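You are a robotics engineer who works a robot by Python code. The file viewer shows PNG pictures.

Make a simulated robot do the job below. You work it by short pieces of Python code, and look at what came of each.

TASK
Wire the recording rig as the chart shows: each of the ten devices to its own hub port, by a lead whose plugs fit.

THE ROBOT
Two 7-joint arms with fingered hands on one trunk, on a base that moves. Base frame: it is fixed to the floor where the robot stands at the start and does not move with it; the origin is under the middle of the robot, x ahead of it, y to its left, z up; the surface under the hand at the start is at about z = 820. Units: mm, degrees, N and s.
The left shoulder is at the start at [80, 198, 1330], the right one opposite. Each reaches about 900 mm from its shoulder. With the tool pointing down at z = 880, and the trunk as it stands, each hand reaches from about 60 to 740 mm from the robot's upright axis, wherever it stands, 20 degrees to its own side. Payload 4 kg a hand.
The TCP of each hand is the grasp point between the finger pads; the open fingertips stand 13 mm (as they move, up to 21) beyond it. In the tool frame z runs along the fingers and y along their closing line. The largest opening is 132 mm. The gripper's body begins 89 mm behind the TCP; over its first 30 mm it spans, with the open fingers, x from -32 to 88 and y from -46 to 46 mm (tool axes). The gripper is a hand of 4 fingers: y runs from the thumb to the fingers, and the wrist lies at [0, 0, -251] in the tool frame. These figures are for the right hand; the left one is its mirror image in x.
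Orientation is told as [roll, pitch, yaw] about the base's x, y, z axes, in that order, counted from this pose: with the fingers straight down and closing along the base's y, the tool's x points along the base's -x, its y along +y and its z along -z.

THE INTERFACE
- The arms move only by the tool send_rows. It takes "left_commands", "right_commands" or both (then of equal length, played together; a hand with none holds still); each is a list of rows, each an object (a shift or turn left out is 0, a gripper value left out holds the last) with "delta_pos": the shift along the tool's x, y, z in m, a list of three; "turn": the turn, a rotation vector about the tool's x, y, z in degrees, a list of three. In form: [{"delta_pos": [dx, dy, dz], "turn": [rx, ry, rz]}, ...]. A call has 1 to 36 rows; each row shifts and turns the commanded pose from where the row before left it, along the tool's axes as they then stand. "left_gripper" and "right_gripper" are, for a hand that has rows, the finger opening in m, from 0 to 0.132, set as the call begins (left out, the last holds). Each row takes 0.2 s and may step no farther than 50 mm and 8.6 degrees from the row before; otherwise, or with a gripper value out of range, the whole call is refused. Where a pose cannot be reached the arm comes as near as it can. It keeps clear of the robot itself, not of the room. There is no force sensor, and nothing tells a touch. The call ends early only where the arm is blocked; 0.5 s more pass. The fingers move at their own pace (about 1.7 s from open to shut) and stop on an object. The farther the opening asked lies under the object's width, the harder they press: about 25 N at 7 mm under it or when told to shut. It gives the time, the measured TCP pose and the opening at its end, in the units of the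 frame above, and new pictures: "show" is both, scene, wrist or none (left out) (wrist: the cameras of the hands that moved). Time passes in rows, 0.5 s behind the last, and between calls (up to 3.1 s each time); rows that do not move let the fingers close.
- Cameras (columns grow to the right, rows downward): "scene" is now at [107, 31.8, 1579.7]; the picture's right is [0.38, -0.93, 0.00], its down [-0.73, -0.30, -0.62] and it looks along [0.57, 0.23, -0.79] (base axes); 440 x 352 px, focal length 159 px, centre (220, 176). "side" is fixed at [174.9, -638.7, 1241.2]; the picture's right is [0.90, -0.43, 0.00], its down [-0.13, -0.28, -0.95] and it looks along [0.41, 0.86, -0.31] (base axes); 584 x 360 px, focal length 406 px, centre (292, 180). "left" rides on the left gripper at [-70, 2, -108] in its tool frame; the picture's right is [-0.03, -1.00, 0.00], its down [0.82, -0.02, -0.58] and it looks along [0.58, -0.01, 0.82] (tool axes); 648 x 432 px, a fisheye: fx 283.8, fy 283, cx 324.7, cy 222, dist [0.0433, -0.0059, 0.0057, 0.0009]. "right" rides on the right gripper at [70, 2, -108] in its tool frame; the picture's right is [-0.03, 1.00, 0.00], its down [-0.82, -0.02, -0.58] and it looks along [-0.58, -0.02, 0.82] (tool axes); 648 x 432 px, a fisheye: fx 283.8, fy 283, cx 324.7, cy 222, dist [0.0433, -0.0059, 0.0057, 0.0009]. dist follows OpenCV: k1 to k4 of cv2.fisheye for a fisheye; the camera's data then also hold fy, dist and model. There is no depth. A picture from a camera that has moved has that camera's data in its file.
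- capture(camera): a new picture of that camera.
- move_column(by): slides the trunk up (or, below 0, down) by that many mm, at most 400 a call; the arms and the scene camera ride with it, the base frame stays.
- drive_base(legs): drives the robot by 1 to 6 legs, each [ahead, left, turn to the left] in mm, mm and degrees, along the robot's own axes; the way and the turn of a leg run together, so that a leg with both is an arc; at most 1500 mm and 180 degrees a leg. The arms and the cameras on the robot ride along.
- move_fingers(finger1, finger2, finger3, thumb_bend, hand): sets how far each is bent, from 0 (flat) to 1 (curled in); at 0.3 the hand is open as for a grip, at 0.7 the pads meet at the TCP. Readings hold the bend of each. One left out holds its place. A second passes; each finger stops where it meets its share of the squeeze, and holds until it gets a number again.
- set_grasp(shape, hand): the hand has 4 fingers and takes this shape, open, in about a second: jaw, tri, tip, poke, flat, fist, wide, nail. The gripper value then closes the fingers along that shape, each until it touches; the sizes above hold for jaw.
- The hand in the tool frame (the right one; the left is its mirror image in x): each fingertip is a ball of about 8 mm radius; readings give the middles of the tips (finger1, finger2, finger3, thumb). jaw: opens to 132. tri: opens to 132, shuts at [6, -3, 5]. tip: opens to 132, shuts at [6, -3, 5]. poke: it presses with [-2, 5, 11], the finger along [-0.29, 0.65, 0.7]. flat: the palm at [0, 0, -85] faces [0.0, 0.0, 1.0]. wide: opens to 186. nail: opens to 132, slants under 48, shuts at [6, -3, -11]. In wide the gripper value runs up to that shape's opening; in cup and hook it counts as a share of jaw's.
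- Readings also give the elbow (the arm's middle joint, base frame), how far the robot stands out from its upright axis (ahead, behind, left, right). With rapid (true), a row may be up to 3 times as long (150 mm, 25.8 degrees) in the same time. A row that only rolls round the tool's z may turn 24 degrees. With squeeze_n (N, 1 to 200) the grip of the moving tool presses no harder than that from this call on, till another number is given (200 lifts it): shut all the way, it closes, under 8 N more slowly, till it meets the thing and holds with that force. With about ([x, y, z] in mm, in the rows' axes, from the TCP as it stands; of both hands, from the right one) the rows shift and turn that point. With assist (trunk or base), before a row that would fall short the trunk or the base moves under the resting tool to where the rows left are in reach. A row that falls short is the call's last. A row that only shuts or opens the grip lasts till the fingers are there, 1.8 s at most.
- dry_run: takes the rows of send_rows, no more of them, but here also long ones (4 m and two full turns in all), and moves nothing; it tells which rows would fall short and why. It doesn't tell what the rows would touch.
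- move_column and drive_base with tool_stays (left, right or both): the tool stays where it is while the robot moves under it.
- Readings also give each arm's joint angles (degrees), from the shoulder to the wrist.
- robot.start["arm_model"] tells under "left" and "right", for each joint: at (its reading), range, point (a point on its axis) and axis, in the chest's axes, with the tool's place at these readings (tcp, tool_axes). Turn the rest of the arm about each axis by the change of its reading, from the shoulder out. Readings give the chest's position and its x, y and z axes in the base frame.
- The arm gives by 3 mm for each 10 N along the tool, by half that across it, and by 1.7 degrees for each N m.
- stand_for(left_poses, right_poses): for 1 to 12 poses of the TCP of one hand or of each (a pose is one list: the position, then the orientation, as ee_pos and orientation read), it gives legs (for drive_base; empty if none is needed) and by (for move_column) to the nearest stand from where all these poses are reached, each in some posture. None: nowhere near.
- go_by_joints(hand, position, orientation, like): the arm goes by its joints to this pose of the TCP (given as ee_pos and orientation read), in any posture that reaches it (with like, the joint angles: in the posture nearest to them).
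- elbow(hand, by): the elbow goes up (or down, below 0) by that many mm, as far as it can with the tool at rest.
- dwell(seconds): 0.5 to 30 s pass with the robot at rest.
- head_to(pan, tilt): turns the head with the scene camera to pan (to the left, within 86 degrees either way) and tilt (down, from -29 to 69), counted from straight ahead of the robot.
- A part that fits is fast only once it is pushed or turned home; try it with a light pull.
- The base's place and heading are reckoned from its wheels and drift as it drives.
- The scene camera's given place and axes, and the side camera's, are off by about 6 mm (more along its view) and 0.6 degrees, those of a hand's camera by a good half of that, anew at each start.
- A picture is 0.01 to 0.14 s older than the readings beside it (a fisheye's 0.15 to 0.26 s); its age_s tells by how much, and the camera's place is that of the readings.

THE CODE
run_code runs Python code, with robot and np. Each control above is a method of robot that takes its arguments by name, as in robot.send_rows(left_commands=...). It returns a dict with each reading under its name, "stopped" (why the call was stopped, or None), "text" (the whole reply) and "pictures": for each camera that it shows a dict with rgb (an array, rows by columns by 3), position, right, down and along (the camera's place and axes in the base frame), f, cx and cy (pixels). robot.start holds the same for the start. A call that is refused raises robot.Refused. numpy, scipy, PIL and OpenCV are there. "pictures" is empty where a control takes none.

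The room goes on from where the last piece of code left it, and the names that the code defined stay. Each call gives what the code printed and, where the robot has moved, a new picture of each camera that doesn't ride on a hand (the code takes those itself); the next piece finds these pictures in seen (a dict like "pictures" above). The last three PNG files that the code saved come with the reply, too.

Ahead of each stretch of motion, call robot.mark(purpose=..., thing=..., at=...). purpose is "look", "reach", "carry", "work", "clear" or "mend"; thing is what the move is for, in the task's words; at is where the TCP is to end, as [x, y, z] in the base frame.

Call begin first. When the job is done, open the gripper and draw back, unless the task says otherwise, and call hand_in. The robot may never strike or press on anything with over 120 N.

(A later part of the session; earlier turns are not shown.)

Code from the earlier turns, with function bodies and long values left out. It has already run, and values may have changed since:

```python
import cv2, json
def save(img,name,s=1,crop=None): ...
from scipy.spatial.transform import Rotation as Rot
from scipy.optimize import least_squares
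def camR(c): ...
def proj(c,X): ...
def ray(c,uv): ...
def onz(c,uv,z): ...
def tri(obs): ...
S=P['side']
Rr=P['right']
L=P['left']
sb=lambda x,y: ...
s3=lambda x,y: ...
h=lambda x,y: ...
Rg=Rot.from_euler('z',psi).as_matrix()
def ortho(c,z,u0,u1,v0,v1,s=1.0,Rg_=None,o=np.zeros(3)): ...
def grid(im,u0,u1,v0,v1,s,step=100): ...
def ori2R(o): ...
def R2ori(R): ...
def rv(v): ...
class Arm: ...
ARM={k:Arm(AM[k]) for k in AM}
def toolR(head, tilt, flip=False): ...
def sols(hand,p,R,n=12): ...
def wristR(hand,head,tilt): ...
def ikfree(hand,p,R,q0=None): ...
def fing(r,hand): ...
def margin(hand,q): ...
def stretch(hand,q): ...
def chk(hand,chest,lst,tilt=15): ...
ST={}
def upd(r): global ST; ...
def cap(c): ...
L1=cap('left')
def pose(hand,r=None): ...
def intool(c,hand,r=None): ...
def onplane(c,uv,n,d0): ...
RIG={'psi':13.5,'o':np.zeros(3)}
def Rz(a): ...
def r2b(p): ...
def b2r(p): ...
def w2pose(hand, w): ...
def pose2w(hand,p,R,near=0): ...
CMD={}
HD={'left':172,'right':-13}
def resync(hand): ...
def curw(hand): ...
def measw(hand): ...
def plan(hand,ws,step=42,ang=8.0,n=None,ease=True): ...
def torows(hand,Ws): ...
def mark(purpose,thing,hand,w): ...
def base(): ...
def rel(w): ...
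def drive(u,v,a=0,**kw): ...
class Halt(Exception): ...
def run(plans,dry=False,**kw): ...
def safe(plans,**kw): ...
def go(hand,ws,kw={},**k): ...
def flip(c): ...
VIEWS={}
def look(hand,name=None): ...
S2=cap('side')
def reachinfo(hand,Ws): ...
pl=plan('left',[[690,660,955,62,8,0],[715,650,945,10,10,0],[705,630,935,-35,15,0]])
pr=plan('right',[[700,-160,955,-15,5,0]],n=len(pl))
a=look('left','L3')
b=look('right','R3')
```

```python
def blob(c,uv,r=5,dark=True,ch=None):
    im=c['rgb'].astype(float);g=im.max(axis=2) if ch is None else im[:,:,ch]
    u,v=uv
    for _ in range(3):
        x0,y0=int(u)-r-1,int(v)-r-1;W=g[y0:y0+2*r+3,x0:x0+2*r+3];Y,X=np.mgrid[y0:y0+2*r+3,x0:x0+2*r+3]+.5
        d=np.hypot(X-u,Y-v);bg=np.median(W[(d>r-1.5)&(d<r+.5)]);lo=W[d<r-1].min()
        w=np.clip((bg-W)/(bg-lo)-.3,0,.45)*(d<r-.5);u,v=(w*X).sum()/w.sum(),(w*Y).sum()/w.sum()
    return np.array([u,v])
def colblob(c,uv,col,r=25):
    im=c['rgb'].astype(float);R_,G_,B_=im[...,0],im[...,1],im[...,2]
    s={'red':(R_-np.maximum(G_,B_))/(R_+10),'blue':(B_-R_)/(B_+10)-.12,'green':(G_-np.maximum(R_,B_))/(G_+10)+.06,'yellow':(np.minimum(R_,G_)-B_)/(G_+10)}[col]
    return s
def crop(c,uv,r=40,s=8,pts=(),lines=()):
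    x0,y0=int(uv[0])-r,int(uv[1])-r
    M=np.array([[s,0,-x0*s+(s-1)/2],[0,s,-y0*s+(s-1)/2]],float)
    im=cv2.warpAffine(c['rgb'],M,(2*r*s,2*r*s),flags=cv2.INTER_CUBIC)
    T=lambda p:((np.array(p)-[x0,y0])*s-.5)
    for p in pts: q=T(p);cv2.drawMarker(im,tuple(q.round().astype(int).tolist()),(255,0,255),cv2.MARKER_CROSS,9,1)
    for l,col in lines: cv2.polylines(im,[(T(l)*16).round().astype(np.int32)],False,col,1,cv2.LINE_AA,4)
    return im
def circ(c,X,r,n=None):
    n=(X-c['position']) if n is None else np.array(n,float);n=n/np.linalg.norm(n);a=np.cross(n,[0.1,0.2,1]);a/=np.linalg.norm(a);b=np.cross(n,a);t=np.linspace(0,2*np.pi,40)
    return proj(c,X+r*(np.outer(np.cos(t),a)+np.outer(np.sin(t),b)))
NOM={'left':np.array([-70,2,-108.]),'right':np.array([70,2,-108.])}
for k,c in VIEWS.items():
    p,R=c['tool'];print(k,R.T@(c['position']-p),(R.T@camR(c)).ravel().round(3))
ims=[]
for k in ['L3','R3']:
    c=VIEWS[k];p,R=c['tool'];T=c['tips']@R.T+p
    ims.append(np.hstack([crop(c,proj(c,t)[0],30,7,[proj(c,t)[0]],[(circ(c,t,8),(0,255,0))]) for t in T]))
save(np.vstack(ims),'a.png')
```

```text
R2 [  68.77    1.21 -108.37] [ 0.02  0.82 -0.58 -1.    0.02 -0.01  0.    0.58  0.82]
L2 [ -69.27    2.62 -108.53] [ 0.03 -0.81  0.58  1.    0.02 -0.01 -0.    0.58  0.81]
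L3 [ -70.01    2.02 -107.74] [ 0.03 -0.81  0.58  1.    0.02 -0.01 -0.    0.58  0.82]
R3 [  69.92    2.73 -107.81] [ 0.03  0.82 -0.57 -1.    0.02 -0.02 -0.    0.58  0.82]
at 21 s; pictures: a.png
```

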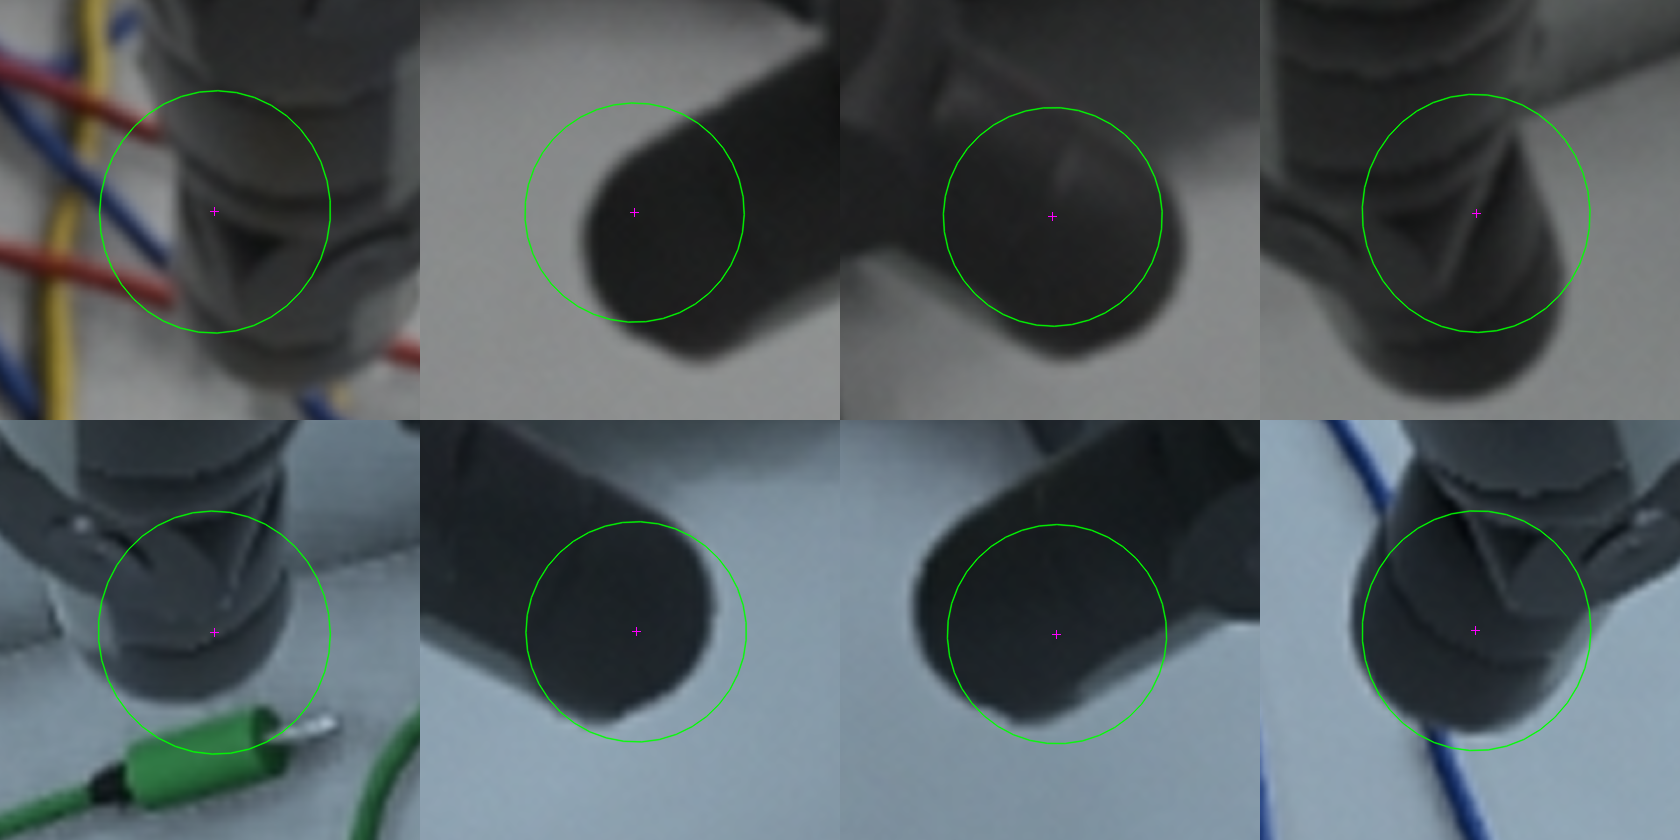

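```python
def colcent(c,uv,col,k=None):
    u,v=uv;r=30;x0,y0=int(u)-r,int(v)-r;s=4
    M=np.array([[s,0,-x0*s+(s-1)/2],[0,s,-y0*s+(s-1)/2]],float)
    im=cv2.warpAffine(c['rgb'],M,(2*r*s,2*r*s),flags=cv2.INTER_CUBIC).astype(float);R_,G_,B_=im[...,0],im[...,1],im[...,2]
    sc={'red':R_-(G_+B_)/2,'blue':B_-(R_+G_)/2,'green':G_-(R_+B_)/2,'yellow':(R_+G_)/2-B_}[col]
    cx,cy=int((u-x0)*s),int((v-y0)*s);bg=np.median(sc);pk=np.median(sc[cy-5:cy+6,cx-5:cx+6])
    m=(sc>bg+.42*(pk-bg)).astype(np.uint8);dt=cv2.distanceTransform(m,cv2.DIST_L2,5);rr=max(2,int(dt[cy-8:cy+9,cx-8:cx+9].max()*.55))
    m2=cv2.morphologyEx(m,cv2.MORPH_OPEN,cv2.getStructuringElement(cv2.MORPH_ELLIPSE,(2*rr+1,2*rr+1)))
    n,lab=cv2.connectedComponents(m2);Y,X=np.nonzero(lab==lab[cy,cx]) if lab[cy,cx] else (np.array([cy]),np.array([cx]))
    return np.array([(X.mean()+.5)/s+x0,(Y.mean()+.5)/s+y0])
def mk(c,hand): d=flip(c);d['hand']=hand;return d
VIEWS.update(R0=mk(Rr,'right'),L0=mk(L,'left'),L1=mk(L1,'left'),S=dict(S,hand='side'))
STAND={'R0':0,'L0':0,'S':0,'L1':1,'R2':2,'R3':2,'L2':2,'L3':2}
f2=lambda x,y:(648-x/2,432-y/2)
OBS=[]
def addports(v,d,conv=h,r=5):
    for n,xy in d.items():
        uv=blob(VIEWS[v],conv(*xy[:2]),xy[2] if len(xy)>2 else r);OBS.append((v,n,uv,.25 if v!='S' else .35))
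        if np.linalg.norm(uv-conv(*xy[:2]))>1.2: print('moved',v,n,uv-conv(*xy[:2]))
def addplugs(v,d,conv=h):
    for n,xy in d.items():
        col={'G':'green','B':'blue','R':'red','Y':'yellow'}[n[0]];uv=colcent(VIEWS[v],conv(*xy),col);OBS.append((v,n,uv,.6))
        if np.linalg.norm(uv-conv(*xy))>1.5: print('moved',v,n,uv-conv(*xy))
addports('R2',{'h1':(113,667),'h2':(164,667,8),'h3':(220,667),'h4':(283,665,7),'h5':(353,661,10),'h6':(428,654,10),'h7':(508,645),'h8':(590,633,7),'h9':(672,619,10),'h10':(749,603,6),'white':(46,564,7),'green':(204,551,10),'blue':(431,527,13),'orange':(693,490,8),'yellow':(912,450,11)})
addports('R3',{'teal':(496,218,7),'pink':(698,186),'h10':(263,428,6),'h7':(111,469),'h6':(70,481,7),'h5':(33,492,7)})
addports('L3',{'grey':(551,229),'purple':(722,193),'red':(839,176,7)})
addports('R0',{'pink':(529,544),'teal':(651,521),'yellow':(782,493,7),'green':(1126,410,5),'white':(1208,388),'red':(1273,369,5),'h10':(833,407),'h9':(877,397,6),'h8':(919,388),'h4':(1074,353),'h2':(1139,340),'h1':(1167,334)},f2,4)
addports('S',{'pink':(1318,550),'teal':(1105,489),'yellow':(920,437,5),'orange':(757,388),'blue':(614,348),'green':(487,312),'white':(372,278),'red':(269,247),'h10':(803,591),'h9':(740,570,4),'h8':(680,548),'h6':(570,508,4),'h5':(518,489,4),'h4':(468,470),'h2':(377,437),'h1':(334,422)},sb,3)
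addplugs('R2',{'GB1':(665,715),'GB2':(678,797),'BB1':(1208,629),'BB2':(1228,688)})
addplugs('R3',{'GB1':(201,524),'GB2':(189,588),'BB1':(851,485),'BB2':(856,560),'BC1':(144,683),'BC2':(135,763),'BA1':(1082,832),'BA2':(1148,823)})
addplugs('R0',{'GB1':(879,340),'GB2':(879,295),'BB1':(449,362),'BB2':(449,316),'BC1':(901,229),'BC2':(897,176),'BA1':(325,145),'BA2':(280,145),'YA1':(961,53)},f2)
addplugs('L3',{'RB1':(678,515),'RB2':(766,518),'YB1':(1011,756),'YB2':(1089,804),'YA1':(1214,398),'YA2':(1241,429)})
addplugs('L2',{'RB1':(1000,800)})
addplugs('L0',{'YB2':(218,82),'YB1':(188,22),'RA1':(783,74),'BD1':(368,168),'BD2':(448,172)},f2)
addplugs('L1',{'YB2':(500,60),'RA1':(1038,200),'RA2':(1105,163),'BD1':(668,203),'BD2':(752,227),'YA2':(1204,77)},f2)
addplugs('S',{'BA1':(1150,903),'BA2':(1183,946),'BB2':(1253,789),'BB1':(1308,780),'BC2':(896,639),'BC1':(931,629),'GB2':(988,623),'GB1':(1019,613),'YA1':(777,638),'YA2':(732,638),'RA1':(584,625),'RA2':(631,632),'YB1':(573,528),'YB2':(546,537)},s3)
DEV=['pink','teal','yellow','orange','blue','green','white','red','purple','grey']
MOUNT={k:np.zeros(6) for k in ['left','right','side']}
def corr(c,m=None,e=None):
    m=MOUNT[c['hand']] if m is None else m
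    if e is not None: m=m+e
    R=camR(c);d=dict(c);d['position']=c['position']+R@m[:3];R=R@rv(np.radians(m[3:]));d['right'],d['down'],d['along']=R.T;return d
def tipcam(c):
    # camera in the tool frame, nominal
    return intool(c,c['hand'],{c['hand']+'_ee_pos':c['tool'][0],c['hand']+'_orientation':R2ori(c['tool'][1])})
def bundle(verbose=True):
    plugs=sorted({o[1] for o in OBS if o[1][0].isupper()});vs=sorted({o[0] for o in OBS});sts=sorted(set(STAND.values())-{0})
    blocks={};x0=[];sig=[]
    def add(n,v,s): blocks[n]=slice(len(x0),len(x0)+len(v));x0.extend(v);sig.extend(s)
    for k in ['left','right']: add(k,[0]*6,[2,2,3,.35,.35,.35])
    add('side',[0]*6,[4,4,8,.5,.5,.5]);add('rig',[13.5,830,24,39,852,831,940,820],[2,20,20,3,10,20,10,2])
    add('devv',list(-219+92.7*np.arange(10)),[15]*10);add('devu',[0]*10,[.3]*10)
    for s_ in sts: add(('st',s_),[0,0,0],[12,12,1])
    for v in vs: add(('v',v),[0]*6,[.5,.5,.5,.12,.12,.12])
    for p_ in plugs:
        v,_,uv,_=[o for o in OBS if o[1]==p_][0];add(p_,list((onz(VIEWS[v],uv,826)@Rg)[0,:2]),[100,100])
    x0=np.array(x0,float);sig=np.array(sig,float)
    def pt(x,n):
        g=x[blocks['rig']]
        if n in DEV: i=DEV.index(n);return np.array([g[5]+x[blocks['devu']][i],x[blocks['devv']][i],g[6]])
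        if n[0]=='h': return np.array([g[1],g[2]+(10-int(n[1:]))*g[3],g[4]])
        return np.r_[x[blocks[n]],g[7]+(7 if n[0]=='Y' else 6)]
    def res(x,parts=False):
        out=[];Rr_=Rz(x[blocks['rig']][0])
        for v in vs:
            ob=[o for o in OBS if o[0]==v];X=np.array([pt(x,o[1]) for o in ob])@Rr_.T
            if STAND[v]: d=x[blocks[('st',STAND[v])]];X=(X-[180,280,0])@Rz(d[2]).T+[180+d[0],280+d[1],0]
            c=corr(VIEWS[v],x[blocks[VIEWS[v]['hand']]],x[blocks[('v',v)]]);e=proj(c,X)-np.array([o[2] for o in ob])
            if parts: print(v,'rms',np.sqrt((e**2).mean()).round(2),[(o[1],ee.round(1).tolist()) for o,ee in zip(ob,e) if np.abs(ee).max()>2.5*o[3]])
            out.append((e/np.array([o[3] for o in ob])[:,None]).ravel())
        for v,X,uv,s_ in TIPOBS: out.append((proj(corr(tipcam(VIEWS[v]),x[blocks[VIEWS[v]['hand']]]),X).mean(0)-uv)/s_)
        return np.r_[np.concatenate(out),(x-x0)/sig]
    sol=least_squares(res,x0,loss='soft_l1',f_scale=2,x_scale=sig.clip(0,3));x=sol.x;sd=np.sqrt(np.diag(np.linalg.inv(sol.jac.T@sol.jac)))
    res(x,True)
    for k,b in blocks.items():
        if verbose and (k in ['left','right','side','rig','devv','devu'] or k[0]=='st'): print(k,x[b],'+-',sd[b])
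    return {k:x[b] for k,b in blocks.items()}
TIPOBS=[]
B=bundle();print({k:v.round(1).tolist() for k,v in B.items() if isinstance(k,str) and k[0].isupper()})
```

```text
moved R2 BB2 [ 1.95 -0.75]
moved R3 BA1 [1.85 1.25]
moved R3 BA2 [1.76 0.29]
moved L3 YB1 [ 2.52 -1.78]
moved L3 YB2 [ 1.89 -1.25]
moved L3 YA1 [ 1.92 -0.03]
moved L3 YA2 [ 1.52 -0.22]
moved L0 YB1 [ 0.93 -1.94]
moved L1 RA1 [-1.35 -0.99]
L0 rms 0.17 []
L1 rms 0.18 []
L2 rms 0.08 []
L3 rms 0.18 []
R0 rms 0.12 []
R2 rms 0.22 []
R3 rms 0.18 []
S rms 0.28 []
left [-4.09 -2.3   3.76  0.08  0.   -0.22] +- [0.92 1.33 1.35 0.2  0.17 0.15]
right [ 1.69  2.99 -0.73 -0.21  0.36  0.09] +- [1.6  1.4  1.49 0.18 0.12 0.12]
side [-0.38  0.13  3.48 -0.16  0.33 -0.15] +- [2.79 2.41 3.24 0.16 0.18 0.18]
rig [ 13.47 829.05  19.69  38.15 848.98 829.26 937.47 821.95] +- [0.16 1.7  1.91 0.11 1.53 1.52 1.52 1.43]
devv [-223.91 -131.76  -39.29   52.98  145.21  237.42  329.88  422.33  514.04  606.87] +- [2.22 2.05 1.96 1.91 1.88 1.89 2.01 2.08 2.02 2.09]
devu [ 0.07  0.04  0.06 -0.02 -0.06 -0.04 -0.04  0.08 -0.02 -0.09] +- [0.26 0.25 0.21 0.21 0.21 0.21 0.23 0.27 0.28 0.3 ]
('st', 1) [ 0.28 -0.3  -0.18] +- [1.61 1.49 0.22]
('st', 2) [-0.28  0.07  0.06] +- [0.99 1.23 0.11]
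{'BA1': [523.5, -295.7], 'BA2': [506.3, -331.3], 'BB1': [720.6, -273.6], 'BB2': [682.4, -255.6], 'BC1': [701.3, 95.0], 'BC2': [661.7, 96.7], 'BD1': [469.6, 488.3], 'BD2': [455.3, 449.9], 'GB1': [790.3, 69.7], 'GB2': [751.2, 72.2], 'RA1': [466.3, 293.7], 'RA2': [489.8, 250.6], 'RB1': [748.2, 593.5], 'RB2': [724.4, 561.8], 'YA1': [579.3, 157.6], 'YA2': [548.7, 182.4], 'YB1': [580.8, 561.1], 'YB2': [544.6, 553.4]}
at 21 s; pictures: none, as the robot has not moved
```

```python
for v,sh in [('L3',(5.7,3.6)),('R3',(-4.9,-3.1))]:
    c=VIEWS[v];X=c['tips'][1:3];TIPOBS.append((v,X,proj(tipcam(c),X).mean(0)+sh,np.array([.6,1.5])))
import inspect
def bundle(verbose=True):
    plugs=sorted({o[1] for o in OBS if o[1][0].isupper()});vs=sorted({o[0] for o in OBS});sts=sorted(set(STAND.values())-{0})
    blocks={};x0=[];sig=[]
    def add(n,v,s): blocks[n]=slice(len(x0),len(x0)+len(v));x0.extend(v);sig.extend(s)
    for k in ['left','right']: add(k,[0]*6,[2.5,2.5,3,.35,.35,.35])
    add('side',[0]*6,[4,4,8,.5,.5,.5]);add('rig',[13.5,829,191,38,28,92,88,821],[2,20,20,.02,5,.05,2,2])
    for s_ in sts: add(('st',s_),[0,0,0],[12,12,1])
    for v in vs: add(('v',v),[0]*6,[.5,.5,.5,.12,.12,.12])
    for p_ in plugs:
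        v,_,uv,_=[o for o in OBS if o[1]==p_][0];add(p_,list((onz(VIEWS[v],uv,826)@Rg)[0,:2]),[100,100])
    x0=np.array(x0,float);sig=np.array(sig,float)
    def pt(x,n):
        g=x[blocks['rig']]
        if n in DEV: return np.array([g[1],g[2]+(DEV.index(n)-4.5)*g[5],g[7]+g[4]+g[6]])
        if n[0]=='h': return np.array([g[1],g[2]+(5.5-int(n[1:]))*g[3],g[7]+g[4]])
        return np.r_[x[blocks[n]],g[7]+(7 if n[0]=='Y' else 6)]
    def res(x,parts=False):
        out=[];Rr_=Rz(x[blocks['rig']][0])
        for v in vs:
            ob=[o for o in OBS if o[0]==v];X=np.array([pt(x,o[1]) for o in ob])@Rr_.T
            if STAND[v]: d=x[blocks[('st',STAND[v])]];X=(X-[180,280,0])@Rz(d[2]).T+[180+d[0],280+d[1],0]
            c=corr(VIEWS[v],x[blocks[VIEWS[v]['hand']]],x[blocks[('v',v)]]);e=proj(c,X)-np.array([o[2] for o in ob])
            if parts: print(v,'rms',np.sqrt((e**2).mean()).round(2),x[blocks[('v',v)]],[(o[1],ee.round(1).tolist()) for o,ee in zip(ob,e) if np.abs(ee).max()>2.5*o[3]])
            out.append((e/np.array([o[3] for o in ob])[:,None]).ravel())
        for v,X,uv,s_ in TIPOBS: out.append((proj(corr(tipcam(VIEWS[v]),x[blocks[VIEWS[v]['hand']]]),X).mean(0)-uv)/s_)
        return np.r_[np.concatenate(out),(x-x0)/sig]
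    sol=least_squares(res,x0,loss='soft_l1',f_scale=2,x_scale=sig.clip(0,3));x=sol.x;sd=np.sqrt(np.diag(np.linalg.inv(sol.jac.T@sol.jac)))
    res(x,True)
    for k,b in blocks.items():
        if verbose and (k in ['left','right','side','rig'] or k[0]=='st'): print(k,x[b],'+-',sd[b])
    return {k:x[b] for k,b in blocks.items()}
B=bundle()
def adopt(B,st):
    global G,ZT
    for k in MOUNT: MOUNT[k]=B[k]
    G=B['rig'];ZT=G[7];d=B[('st',st)];RIG['psi']=G[0]+d[2];RIG['o']=np.array([180+d[0],280+d[1],0])-Rz(d[2])@[180,280,0]
adopt(B,2)
def port(n):
    if n in DEV: return np.array([G[1],G[2]+(DEV.index(n)-4.5)*G[5],G[7]+G[4]+G[6]])
    return np.array([G[1],G[2]+(5.5-int(n[1:]))*G[3],G[7]+G[4]])
def rigcam(c):
    d=corr(c);d['position']=b2r(d['position'])
    for k in ['right','down','along']: d[k]=d[k]@Rz(RIG['psi'])
    return d
def top(c,p,hd=0,r=40,s=8,z=None):
    # view from above, heading hd points up
    return ortho(c,p[2] if z is None else z,-r,r,-r,r,s,Rz(hd),np.array([p[0],p[1],0]))
def ticks(im,r,s,st=10):
    im=im.copy()
    for k in range(-r//st*st,r+1,st):
        x=int((k+r)*s)
        for j in range(-r//st*st,r+1,st): cv2.drawMarker(im,(x,int((j+r)*s)),(255,0,255) if (k or j) else (0,255,255),cv2.MARKER_CROSS,7,1)
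    return im
ims=[ticks(top(rigcam(VIEWS[v]),np.r_[B[n],ZT+6],hd,35,8),35,8) for v,n,hd in [('L2','RB1',-36),('L3','RB1',-36),('L3','YB2',100),('R2','GB2',-90),('R3','BB2',-92),('L1','BD1',160)]]
save(np.vstack([np.hstack(ims[:3]),np.hstack(ims[3:])]),'a.png')
print({k:v.round(1).tolist() for k,v in B.items() if isinstance(k,str) and k[0].isupper()})
```

```text
L0 rms 0.19 [-0.06 -0.12 -0.26 -0.02  0.05  0.02] []
L1 rms 0.21 [-0.    0.22  0.31 -0.01  0.04 -0.03] []
L2 rms 0.19 [-0.16  0.14  0.01 -0.02 -0.03  0.05] []
L3 rms 0.27 [ 0.04 -0.63  0.02  0.11 -0.07 -0.05] []
R0 rms 0.12 [-0.05  0.09  0.01 -0.01 -0.02 -0.05] []
R2 rms 0.23 [ 0.29  0.58 -0.12 -0.04  0.03  0.05] []
R3 rms 0.18 [-0.78 -0.13  0.09 -0.02 -0.04  0.  ] []
S rms 0.29 [ 0.01 -0.02  0.02 -0.01  0.01 -0.01] []
left [-2.89 -2.09  3.56  0.15 -0.01 -0.08] +- [0.49 0.81 0.99 0.18 0.16 0.12]
right [ 1.55  2.49 -1.5  -0.11  0.31  0.01] +- [0.39 0.82 1.22 0.11 0.1  0.1 ]
side [ 0.61 -1.38  4.39 -0.17  0.27 -0.18] +- [2.63 2.29 2.03 0.15 0.17 0.16]
rig [ 13.62 828.72 188.8   38.01  27.27  92.02  88.25 823.49] +- [0.13 1.06 1.73 0.02 0.5  0.04 0.2  1.  ]
('st', 1) [-0.24  0.86 -0.21] +- [1.57 1.41 0.22]
('st', 2) [-0.28  0.79  0.04] +- [0.86 1.12 0.11]
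{'BA1': [523.7, -296.7], 'BA2': [506.5, -332.1], 'BB1': [720.4, -274.9], 'BB2': [682.2, -256.9], 'BC1': [701.3, 93.0], 'BC2': [661.8, 94.6], 'BD1': [471.3, 486.8], 'BD2': [456.9, 448.7], 'GB1': [790.1, 67.6], 'GB2': [751.1, 70.1], 'RA1': [467.2, 293.3], 'RA2': [490.5, 250.0], 'RB1': [748.9, 590.1], 'RB2': [725.0, 558.3], 'YA1': [579.4, 155.5], 'YA2': [548.9, 181.8], 'YB1': [582.0, 558.6], 'YB2': [546.1, 551.2]}
at 21 s; pictures: a.png
```

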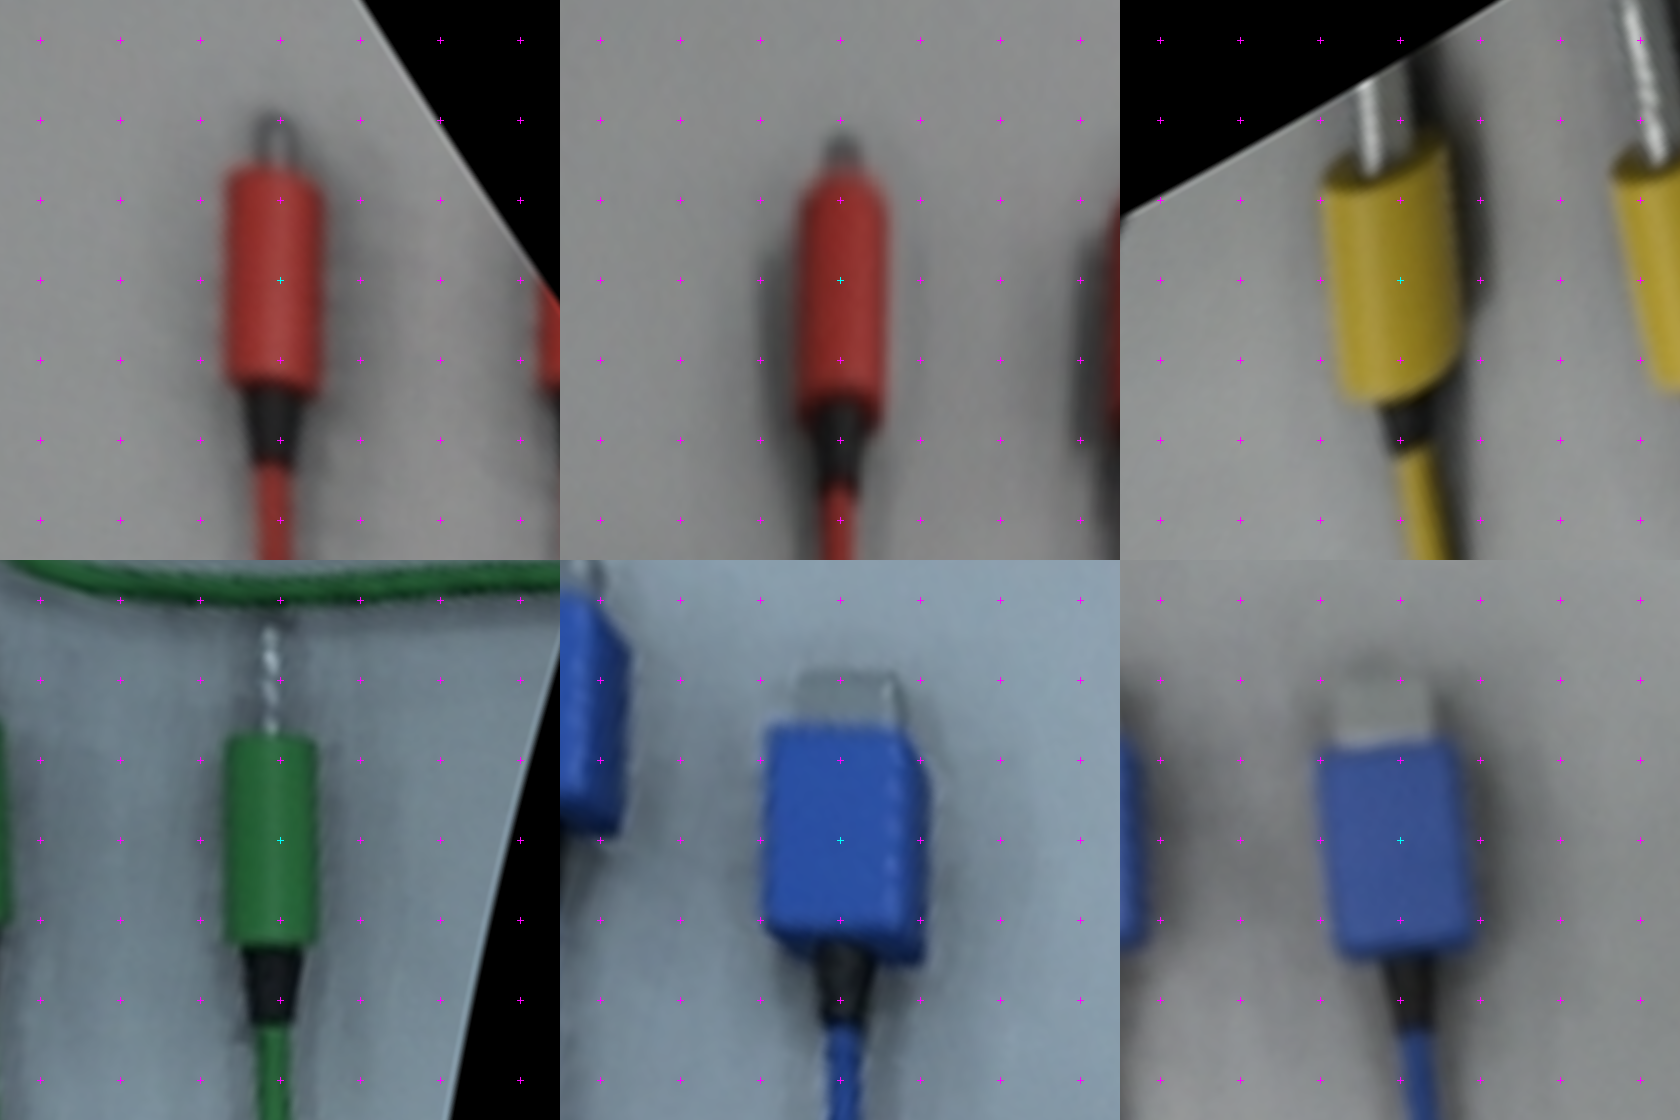

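```python
PL={'red':dict(r=5.5,tl=9,tr=2.75),'green':dict(r=5.5,tl=14,tr=1.75),'yellow':dict(r=7,tl=30,tr=3.17),'blue':dict(w=8.5,r=5,tl=10,tw=6,tr=2.25)}
tt_=np.linspace(0,2*np.pi,28,endpoint=False)
def ring(x,r): return np.c_[np.full(28,x),r*np.cos(tt_),r*np.sin(tt_)]
def rect(x,w,hh,c=0): return np.array([[x,a*(w-c*k),b*(hh-c*(1-k))] for a in(-1,1) for b in(-1,1) for k in (0,1)],float)
def parts(col):
    m=PL[col]
    if col=='blue': return np.r_[rect(-13,m['w'],m['r'],.8),rect(13,m['w'],m['r'],.8)],np.r_[ring(-13,3.8),ring(-23,2.8)],np.r_[rect(13,m['tw'],m['tr']),rect(13+m['tl'],m['tw'],m['tr'])]
    return np.r_[ring(-13,m['r']-.5),ring(-12.3,m['r']),ring(12.3,m['r']),ring(13,m['r']-.5)],np.r_[ring(-13,3.8),ring(-23,2.8)],np.r_[ring(13,m['tr']),ring(13+m['tl']-1,m['tr']),ring(13+m['tl'],m['tr']-.8)]
def plugR(x): return Rot.from_euler('ZYX',[x[3],-x[4],x[5]],degrees=True).as_matrix()   # heading, nose up, roll
def hull(p): return cv2.convexHull(p.astype(np.float32))[:,0,:]
def outlines(c,col,x): R=plugR(x);return [hull(proj(c,P_@R.T+x[:3])) for P_ in parts(col)]
WB={'left':np.array([1,1,1.]),'right':np.array([1.2,1.07,1.]),'side':np.ones(3)}
def score(c,col):
    im=c['rgb']*WB[c['hand']];R_,G_,B_=im[...,0],im[...,1],im[...,2]
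    return {'red':R_-(G_+B_)/2,'blue':B_-(R_+G_)/2,'green':G_-(R_+B_)/2,'yellow':(R_+G_)/2-B_}[col]
def sdpoly(Q,poly):
    e=np.roll(poly,-1,0)-poly;L_=np.linalg.norm(e,axis=1);k=L_>1e-4;n=np.c_[e[k,1],-e[k,0]]/L_[k,None]
    if ((poly.mean(0)-poly[k])*n).sum(1).mean()>0: n=-n
    return (Q@n.T-(poly[k]*n).sum(1)).max(1)
from scipy.special import erf
BL={'left':1.0,'right':.75,'side':.7}
def fitplug(c,col,x0,sig,rounds=3,verbose=True,maskfront=False):
    x0=np.array(x0,float);sig=np.array(sig,float);x=x0.copy();sc=score(c,col);bl=BL[c['hand']]
    for it in range(rounds):
        ol=outlines(c,col,x);allp=np.vstack(ol[:2]);lo=np.floor(allp.min(0)-7).astype(int).clip(0);hi=np.minimum(np.ceil(allp.max(0)+7).astype(int),sc.shape[::-1])
        Y,X=np.mgrid[lo[1]:hi[1],lo[0]:hi[0]];Q=np.c_[X.ravel(),Y.ravel()]+.5;s_=sc[Y,X].ravel()
        db,dr=sdpoly(Q,ol[0]),sdpoly(Q,ol[1]);R=plugR(x);dc=sdpoly(Q,hull(proj(c,np.r_[ring(-23,2),ring(-26,2)]@R.T+x[:3])))
        k=(np.minimum(np.minimum(db,dr),dc)<(6 if it<rounds-1 else 3.5))&(sdpoly(Q,hull(proj(c,np.r_[ring(-29,2.5),ring(-45,6)]@R.T+x[:3])))>1)
        if maskfront: k&=sdpoly(Q,hull(proj(c,np.r_[ring(5,14),ring(30,14)]@R.T+x[:3])))>0
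        ins=(db<-1.5)&(dr>1.5);pk=np.percentile(s_[ins],60);bg=np.median(s_[(db>2.5)&(db<6)&(dr>2)])
        Q=Q[k];a=((s_[k]-bg)/(pk-bg)).clip(0,.8)
        behind=(c['position']-x[:3])@R[:,0]<-13
        def res(x):
            ol=outlines(c,col,x);R=plugR(x);f=lambda p:.5-.5*erf(sdpoly(Q,p)/bl/1.414)
            b_,r_=f(ol[0]),f(ol[1]);c_=f(hull(proj(c,np.r_[ring(-23,2),ring(-36,2)]@R.T+x[:3])))*.85
            m=(b_*(1-r_)*(1-c_)+c_) if behind else (b_+(1-b_)*c_*(1-r_))
            return np.r_[(m.clip(0,.8)-a)/.25,(x-x0)/sig]
        def jac(x):
            r0=res(x);J=[]
            for i in range(6): d=np.zeros(6);d[i]=.05 if i<3 else .2;J.append((res(x+d)-res(x-d))/(2*d[i]))
            return np.array(J).T
        sol=least_squares(res,x,jac=jac,max_nfev=15);x=sol.x
    sd=np.sqrt(np.diag(np.linalg.inv(sol.jac.T@sol.jac)))
    if verbose: print('plug',x,'+-',sd,'rms',(sol.fun[:-6].std()*.25).round(3))
    return x
def showplug(c,col,x,r=45,s=8,extra=(),pts=()):
    ol=outlines(c,col,x);ctr=proj(c,x[:3])[0]
    return np.hstack([crop(c,ctr,r,s),crop(c,ctr,r,s,pts,[(np.r_[o,o[:1]],(0,255,255)) for o in ol]+list(extra))])
print(VIEWS['R3']['rgb'][350:400,300:400].mean((0,1)),VIEWS['L3']['rgb'][350:400,150:250].mean((0,1)))
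c=rigcam(VIEWS['L3'])
x=fitplug(c,'red',[725,558.3,ZT+5.5,-36,0,0],[5,5,.01,10,.01,.01]);XP=x
x1=fitplug(c,'red',[748.9,590.1,ZT+5.5,-36,0,0],[5,5,.01,10,.01,.01])
c2=rigcam(VIEWS['L2']);x2=fitplug(c2,'red',[748.9,590.1,ZT+5.5,-36,0,0],[5,5,.01,10,.01,.01])
save(np.vstack([showplug(c,'red',x,30,10),showplug(c2,'red',x2,30,10)]),'a.png')
```

```text
[128.08 147.37 160.41] [ 99.48 102.94 102.38]
plug [722.19 560.23 828.99 -37.44  -0.    -0.  ] +- [0.1  0.09 0.01 0.28 0.01 0.01] rms 0.075
plug [745.72 591.87 828.99 -37.28  -0.    -0.  ] +- [0.1  0.09 0.01 0.27 0.01 0.01] rms 0.072
plug [748.95 591.28 828.99 -36.41  -0.     0.  ] +- [0.09 0.07 0.01 0.3  0.01 0.01] rms 0.052
at 21 s; pictures: a.png
```

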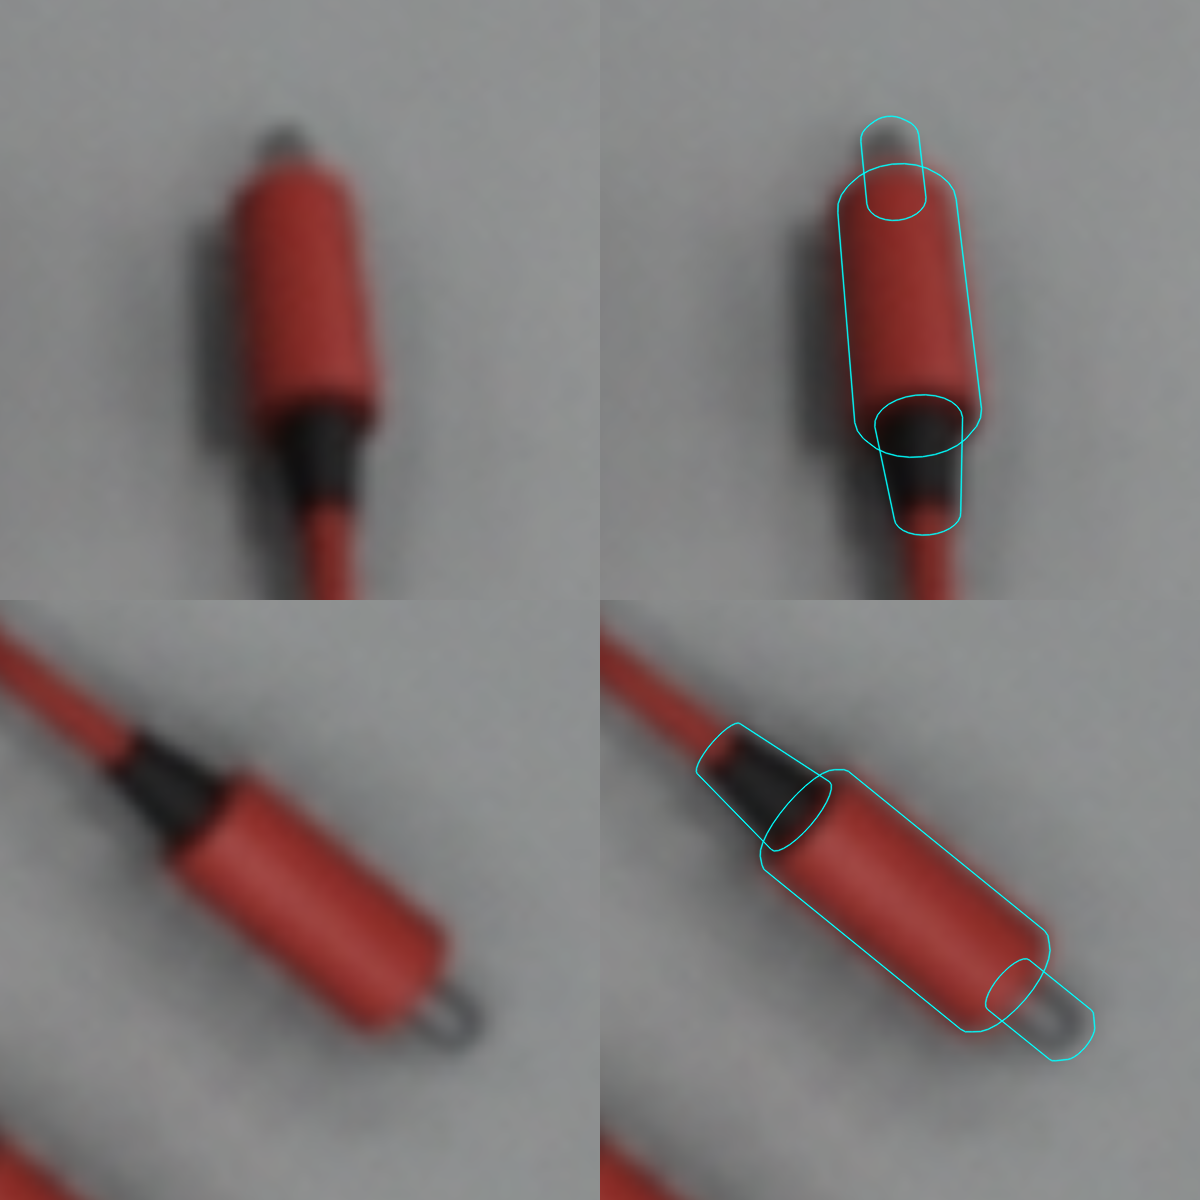

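```python
def pinch(hand,b): 
    r=upd(robot.move_fingers(finger2=b,finger3=b,hand=hand));fing(r,hand);return r
for hd in CMD: resync(hd)
w=[XP[0],XP[1],ZT+8+22,XP[3],15,0]
mark('reach','red lead, first plug','left',w)
pinch('left',0.64)
go('left',[w],step=30)
c=rigcam(look('left','L4'))
x=fitplug(c,'red',XP,[5,5,.01,10,.01,.01]);x1=fitplug(c,'red',[746,592,ZT+5.5,-37,0,0],[5,5,.01,10,.01,.01])
xz=fitplug(c,'red',x,[5,5,5,10,.01,.01])
save(c['rgb'],'a.png',2);save(showplug(c,'red',x,45,9),'b.png')
```

```text
left fingers 187.1 [0.0, 0.64, 0.64, 0.23] [[-17.7, 104.0, -13.5], [18.7, 18.3, 4.9], [17.5, -18.2, 5.1], [-17.6, -98.7, -11.2]] None
left w [722.78 559.04 853.19 -37.34  15.2    0.1 ] err [ 0.59 -1.19 -0.3   0.11  0.2   0.1 ] q [ 28 -25  73  51 157 113 -12]
plug [723.96 559.01 828.99 -37.08   0.    -0.  ] +- [0.05 0.04 0.01 0.13 0.01 0.01] rms 0.069
plug [747.53 590.55 828.99 -36.87   0.    -0.  ] +- [0.05 0.04 0.01 0.14 0.01 0.01] rms 0.074
plug [722.86 559.89 830.42 -37.07   0.     0.  ] +- [0.25 0.2  0.33 0.13 0.01 0.01] rms 0.065
at 23 s; pictures: scene, side, a.png, b.png
```

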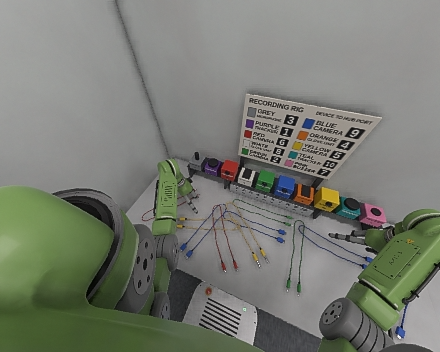

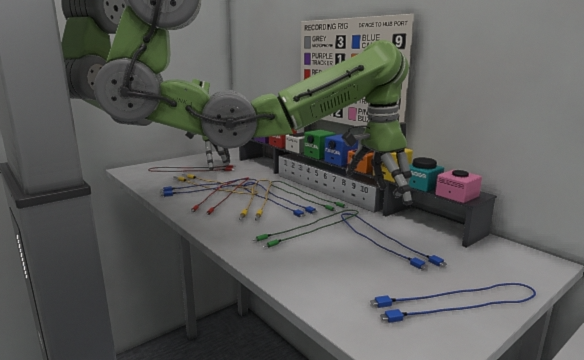

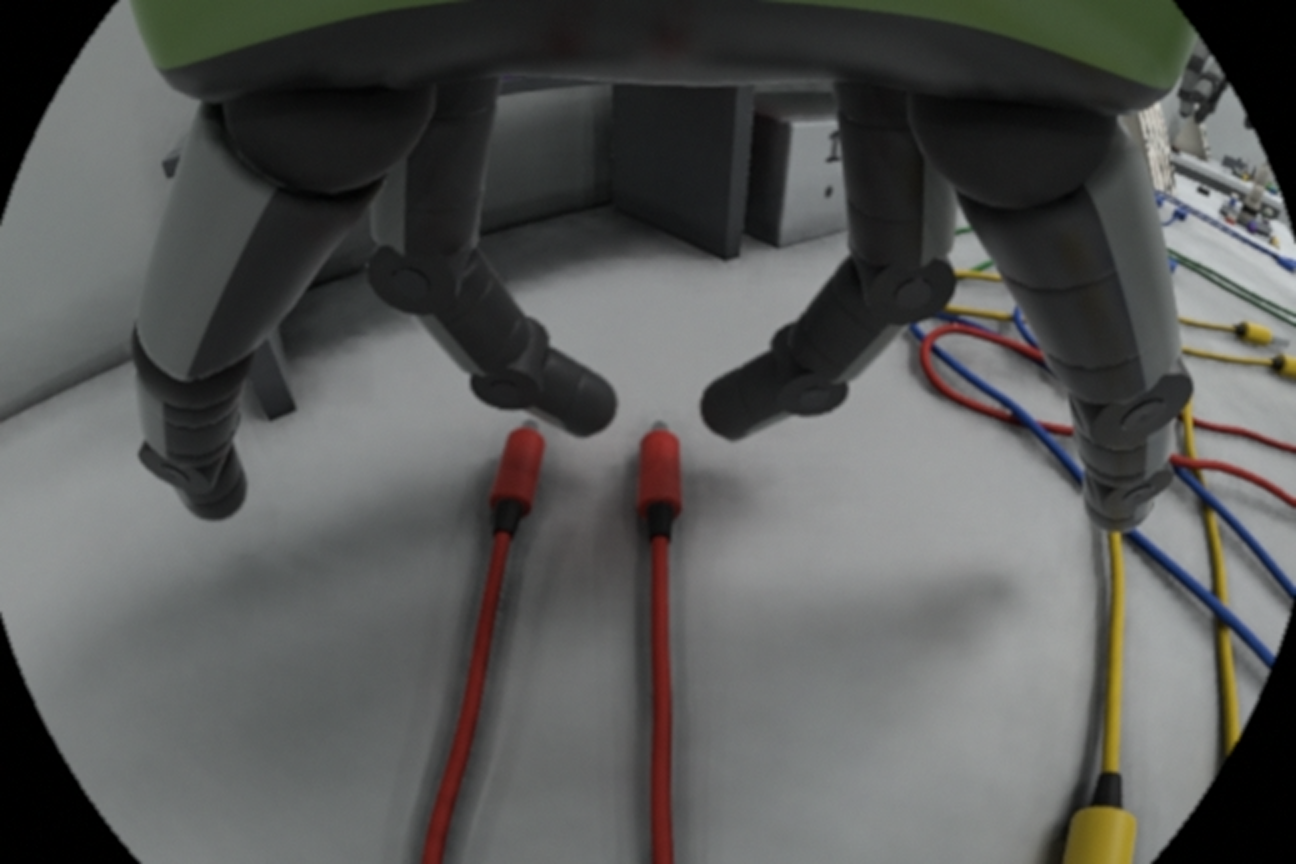

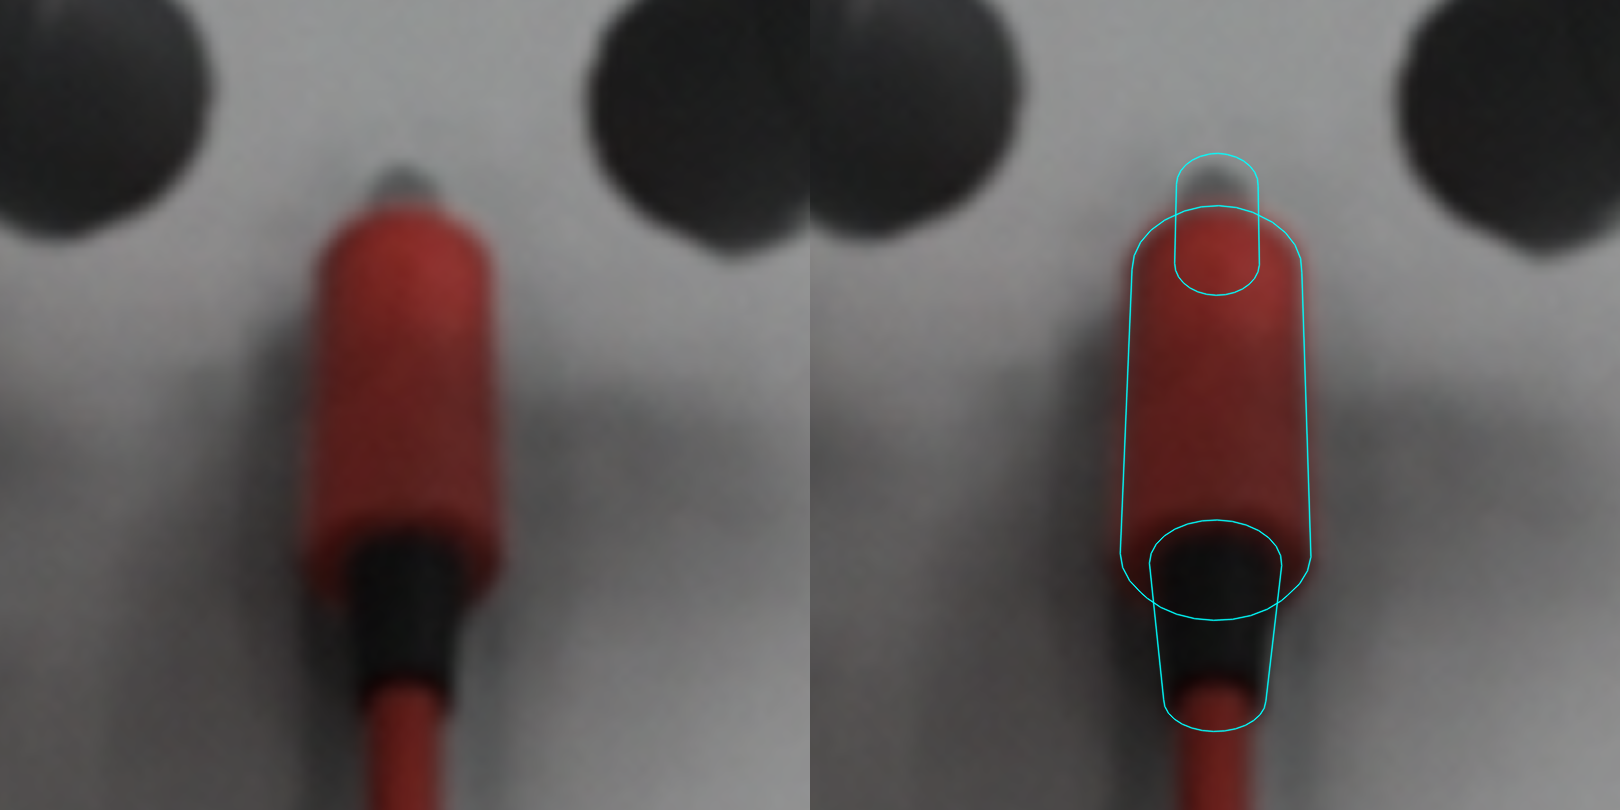

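```python
PL['red'].update(r=5.7,tl=8.5)
def goto_meas(hand,w,**k):
    # aim so that the measured pose becomes w
    w=np.array(list(w)+[0]*(6-len(w)),float);return go(hand,[w-(measw(hand)-curw(hand))*.5],**k)
XP=x
w=[XP[0]-.5,XP[1]+.3,830.5,XP[3],15,0]
mark('reach','red lead, first plug','left',w)
goto_meas('left',w,step=10);fing(ST,'left')
c=rigcam(look('left','L5'))
x=fitplug(c,'red',XP,[5,5,.01,10,.01,.01]);x1=fitplug(c,'red',[746,592,ZT+5.5,-37,0,0],[5,5,.01,10,.01,.01])
save(c['rgb'],'a.png',4,(170,110,490,330))
```

```text
left w [724.93 557.3  830.46 -37.29  15.1   -0.1 ] err [ 1.76 -2.6  -0.19 -0.15  0.2  -0.05] q [ 28 -23  69  50 159 109 -10]
left fingers 187.1 [0.0, 0.64, 0.64, 0.23] [[-17.7, 104.0, -13.5], [18.7, 18.3, 4.9], [17.5, -18.2, 5.1], [-17.6, -98.7, -11.2]] None
plug [720.55 560.7  828.99 -37.15  -0.     0.  ] +- [0.05 0.04 0.01 0.11 0.01 0.01] rms 0.115
plug [743.14 592.01 828.99 -35.49  -0.01   0.  ] +- [0.05 0.04 0.01 0.12 0.01 0.01] rms 0.302
at 25 s; pictures: scene, side, a.png
```

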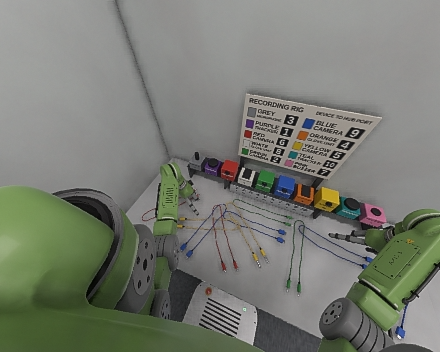

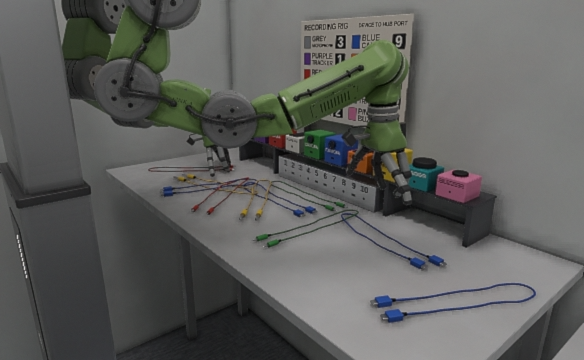

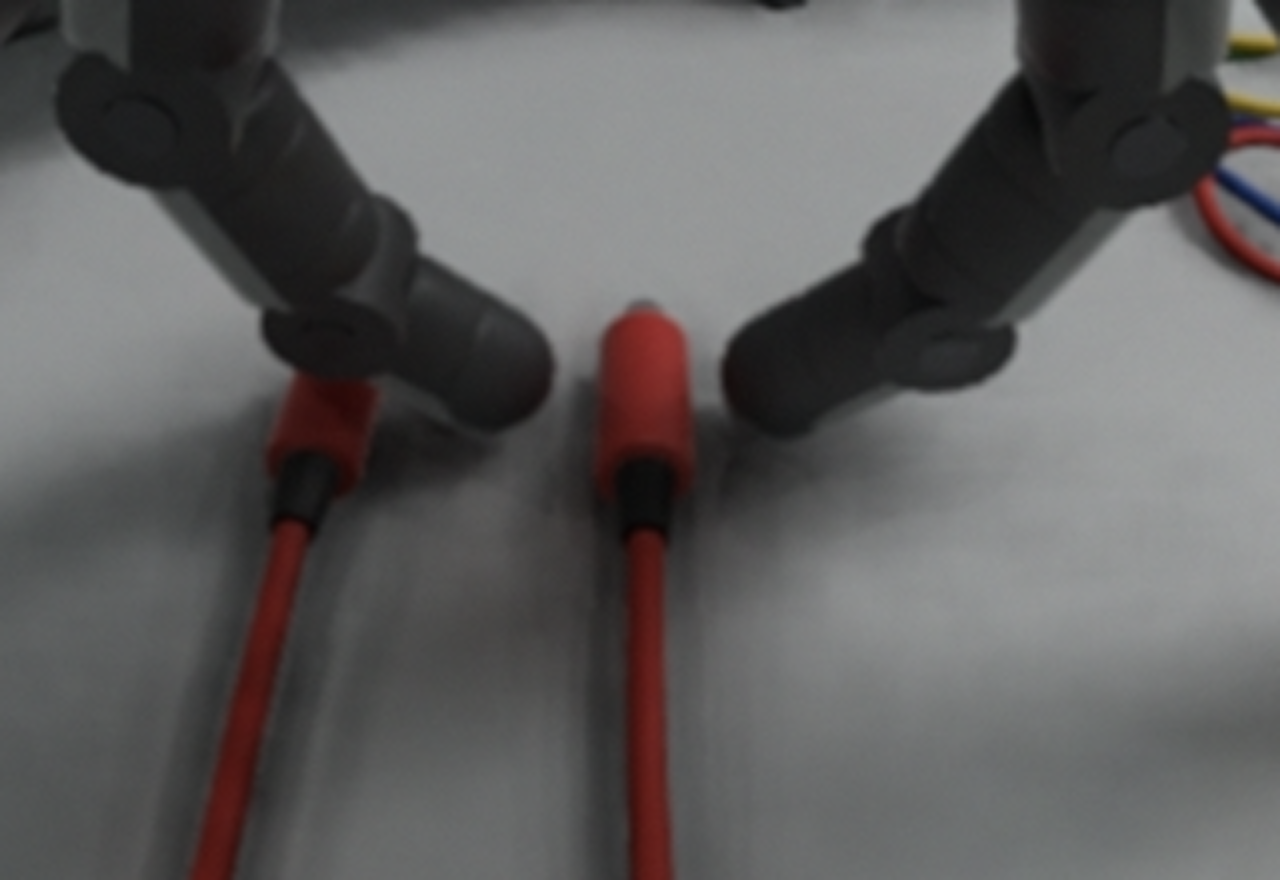

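```python
def camw(c):
    # pinch pose from the picture's own camera data
    hand=c['hand'];Rc=camR(c);Rt=Rc@CT[hand][1].T;p=c['position']-Rt@CT[hand][0];return pose2w(hand,p,Rt,HD[hand])
def avgR(Ms): u,_,vt=np.linalg.svd(np.mean(Ms,0));return u@vt
CT={hd:(NOM[hd],avgR([VIEWS[v]['tool'][1].T@camR(VIEWS[v]) for v in vs])) for hd,vs in [('left',['L2','L3','L4']),('right',['R2','R3'])]}
for v in ['L3','L4','L5']: print(v,camw(VIEWS[v]),pose2w('left',*VIEWS[v]['tool']),VIEWS[v]['age_s'])
c0=look('left','L6');print(camw(c0),c0['age_s'])
c=rigcam(c0)
x=fitplug(c,'red',XP,[5,5,.01,10,.01,.01]);x=fitplug(c,'red',x,[5,5,5,10,.01,.01])
save(np.hstack([VIEWS['L5']['rgb'][130:300,230:430],c['rgb'][130:300,230:430]]),'a.png',4)
```

```text
L3 [707.33 630.94 935.4  -34.79  14.93   0.41] [707.26 631.02 935.6  -34.76  14.9    0.39] 0.248
L4 [724.17 559.96 853.88 -37.32  15.03   0.11] [722.78 559.04 853.19 -37.34  15.2    0.1 ] 0.262
L5 [725.13 558.49 830.74 -37.37  15.01   0.02] [724.93 557.3  830.46 -37.29  15.1   -0.1 ] 0.244
[725.13 558.49 830.74 -37.37  15.01   0.02] 0.244
plug [720.57 560.69 828.99 -37.15  -0.     0.  ] +- [0.05 0.04 0.01 0.11 0.01 0.01] rms 0.116
plug [723.92 558.   825.42 -37.27   0.     0.  ] +- [0.22 0.18 0.24 0.11 0.01 0.01] rms 0.112
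at 25 s; pictures: a.png
```

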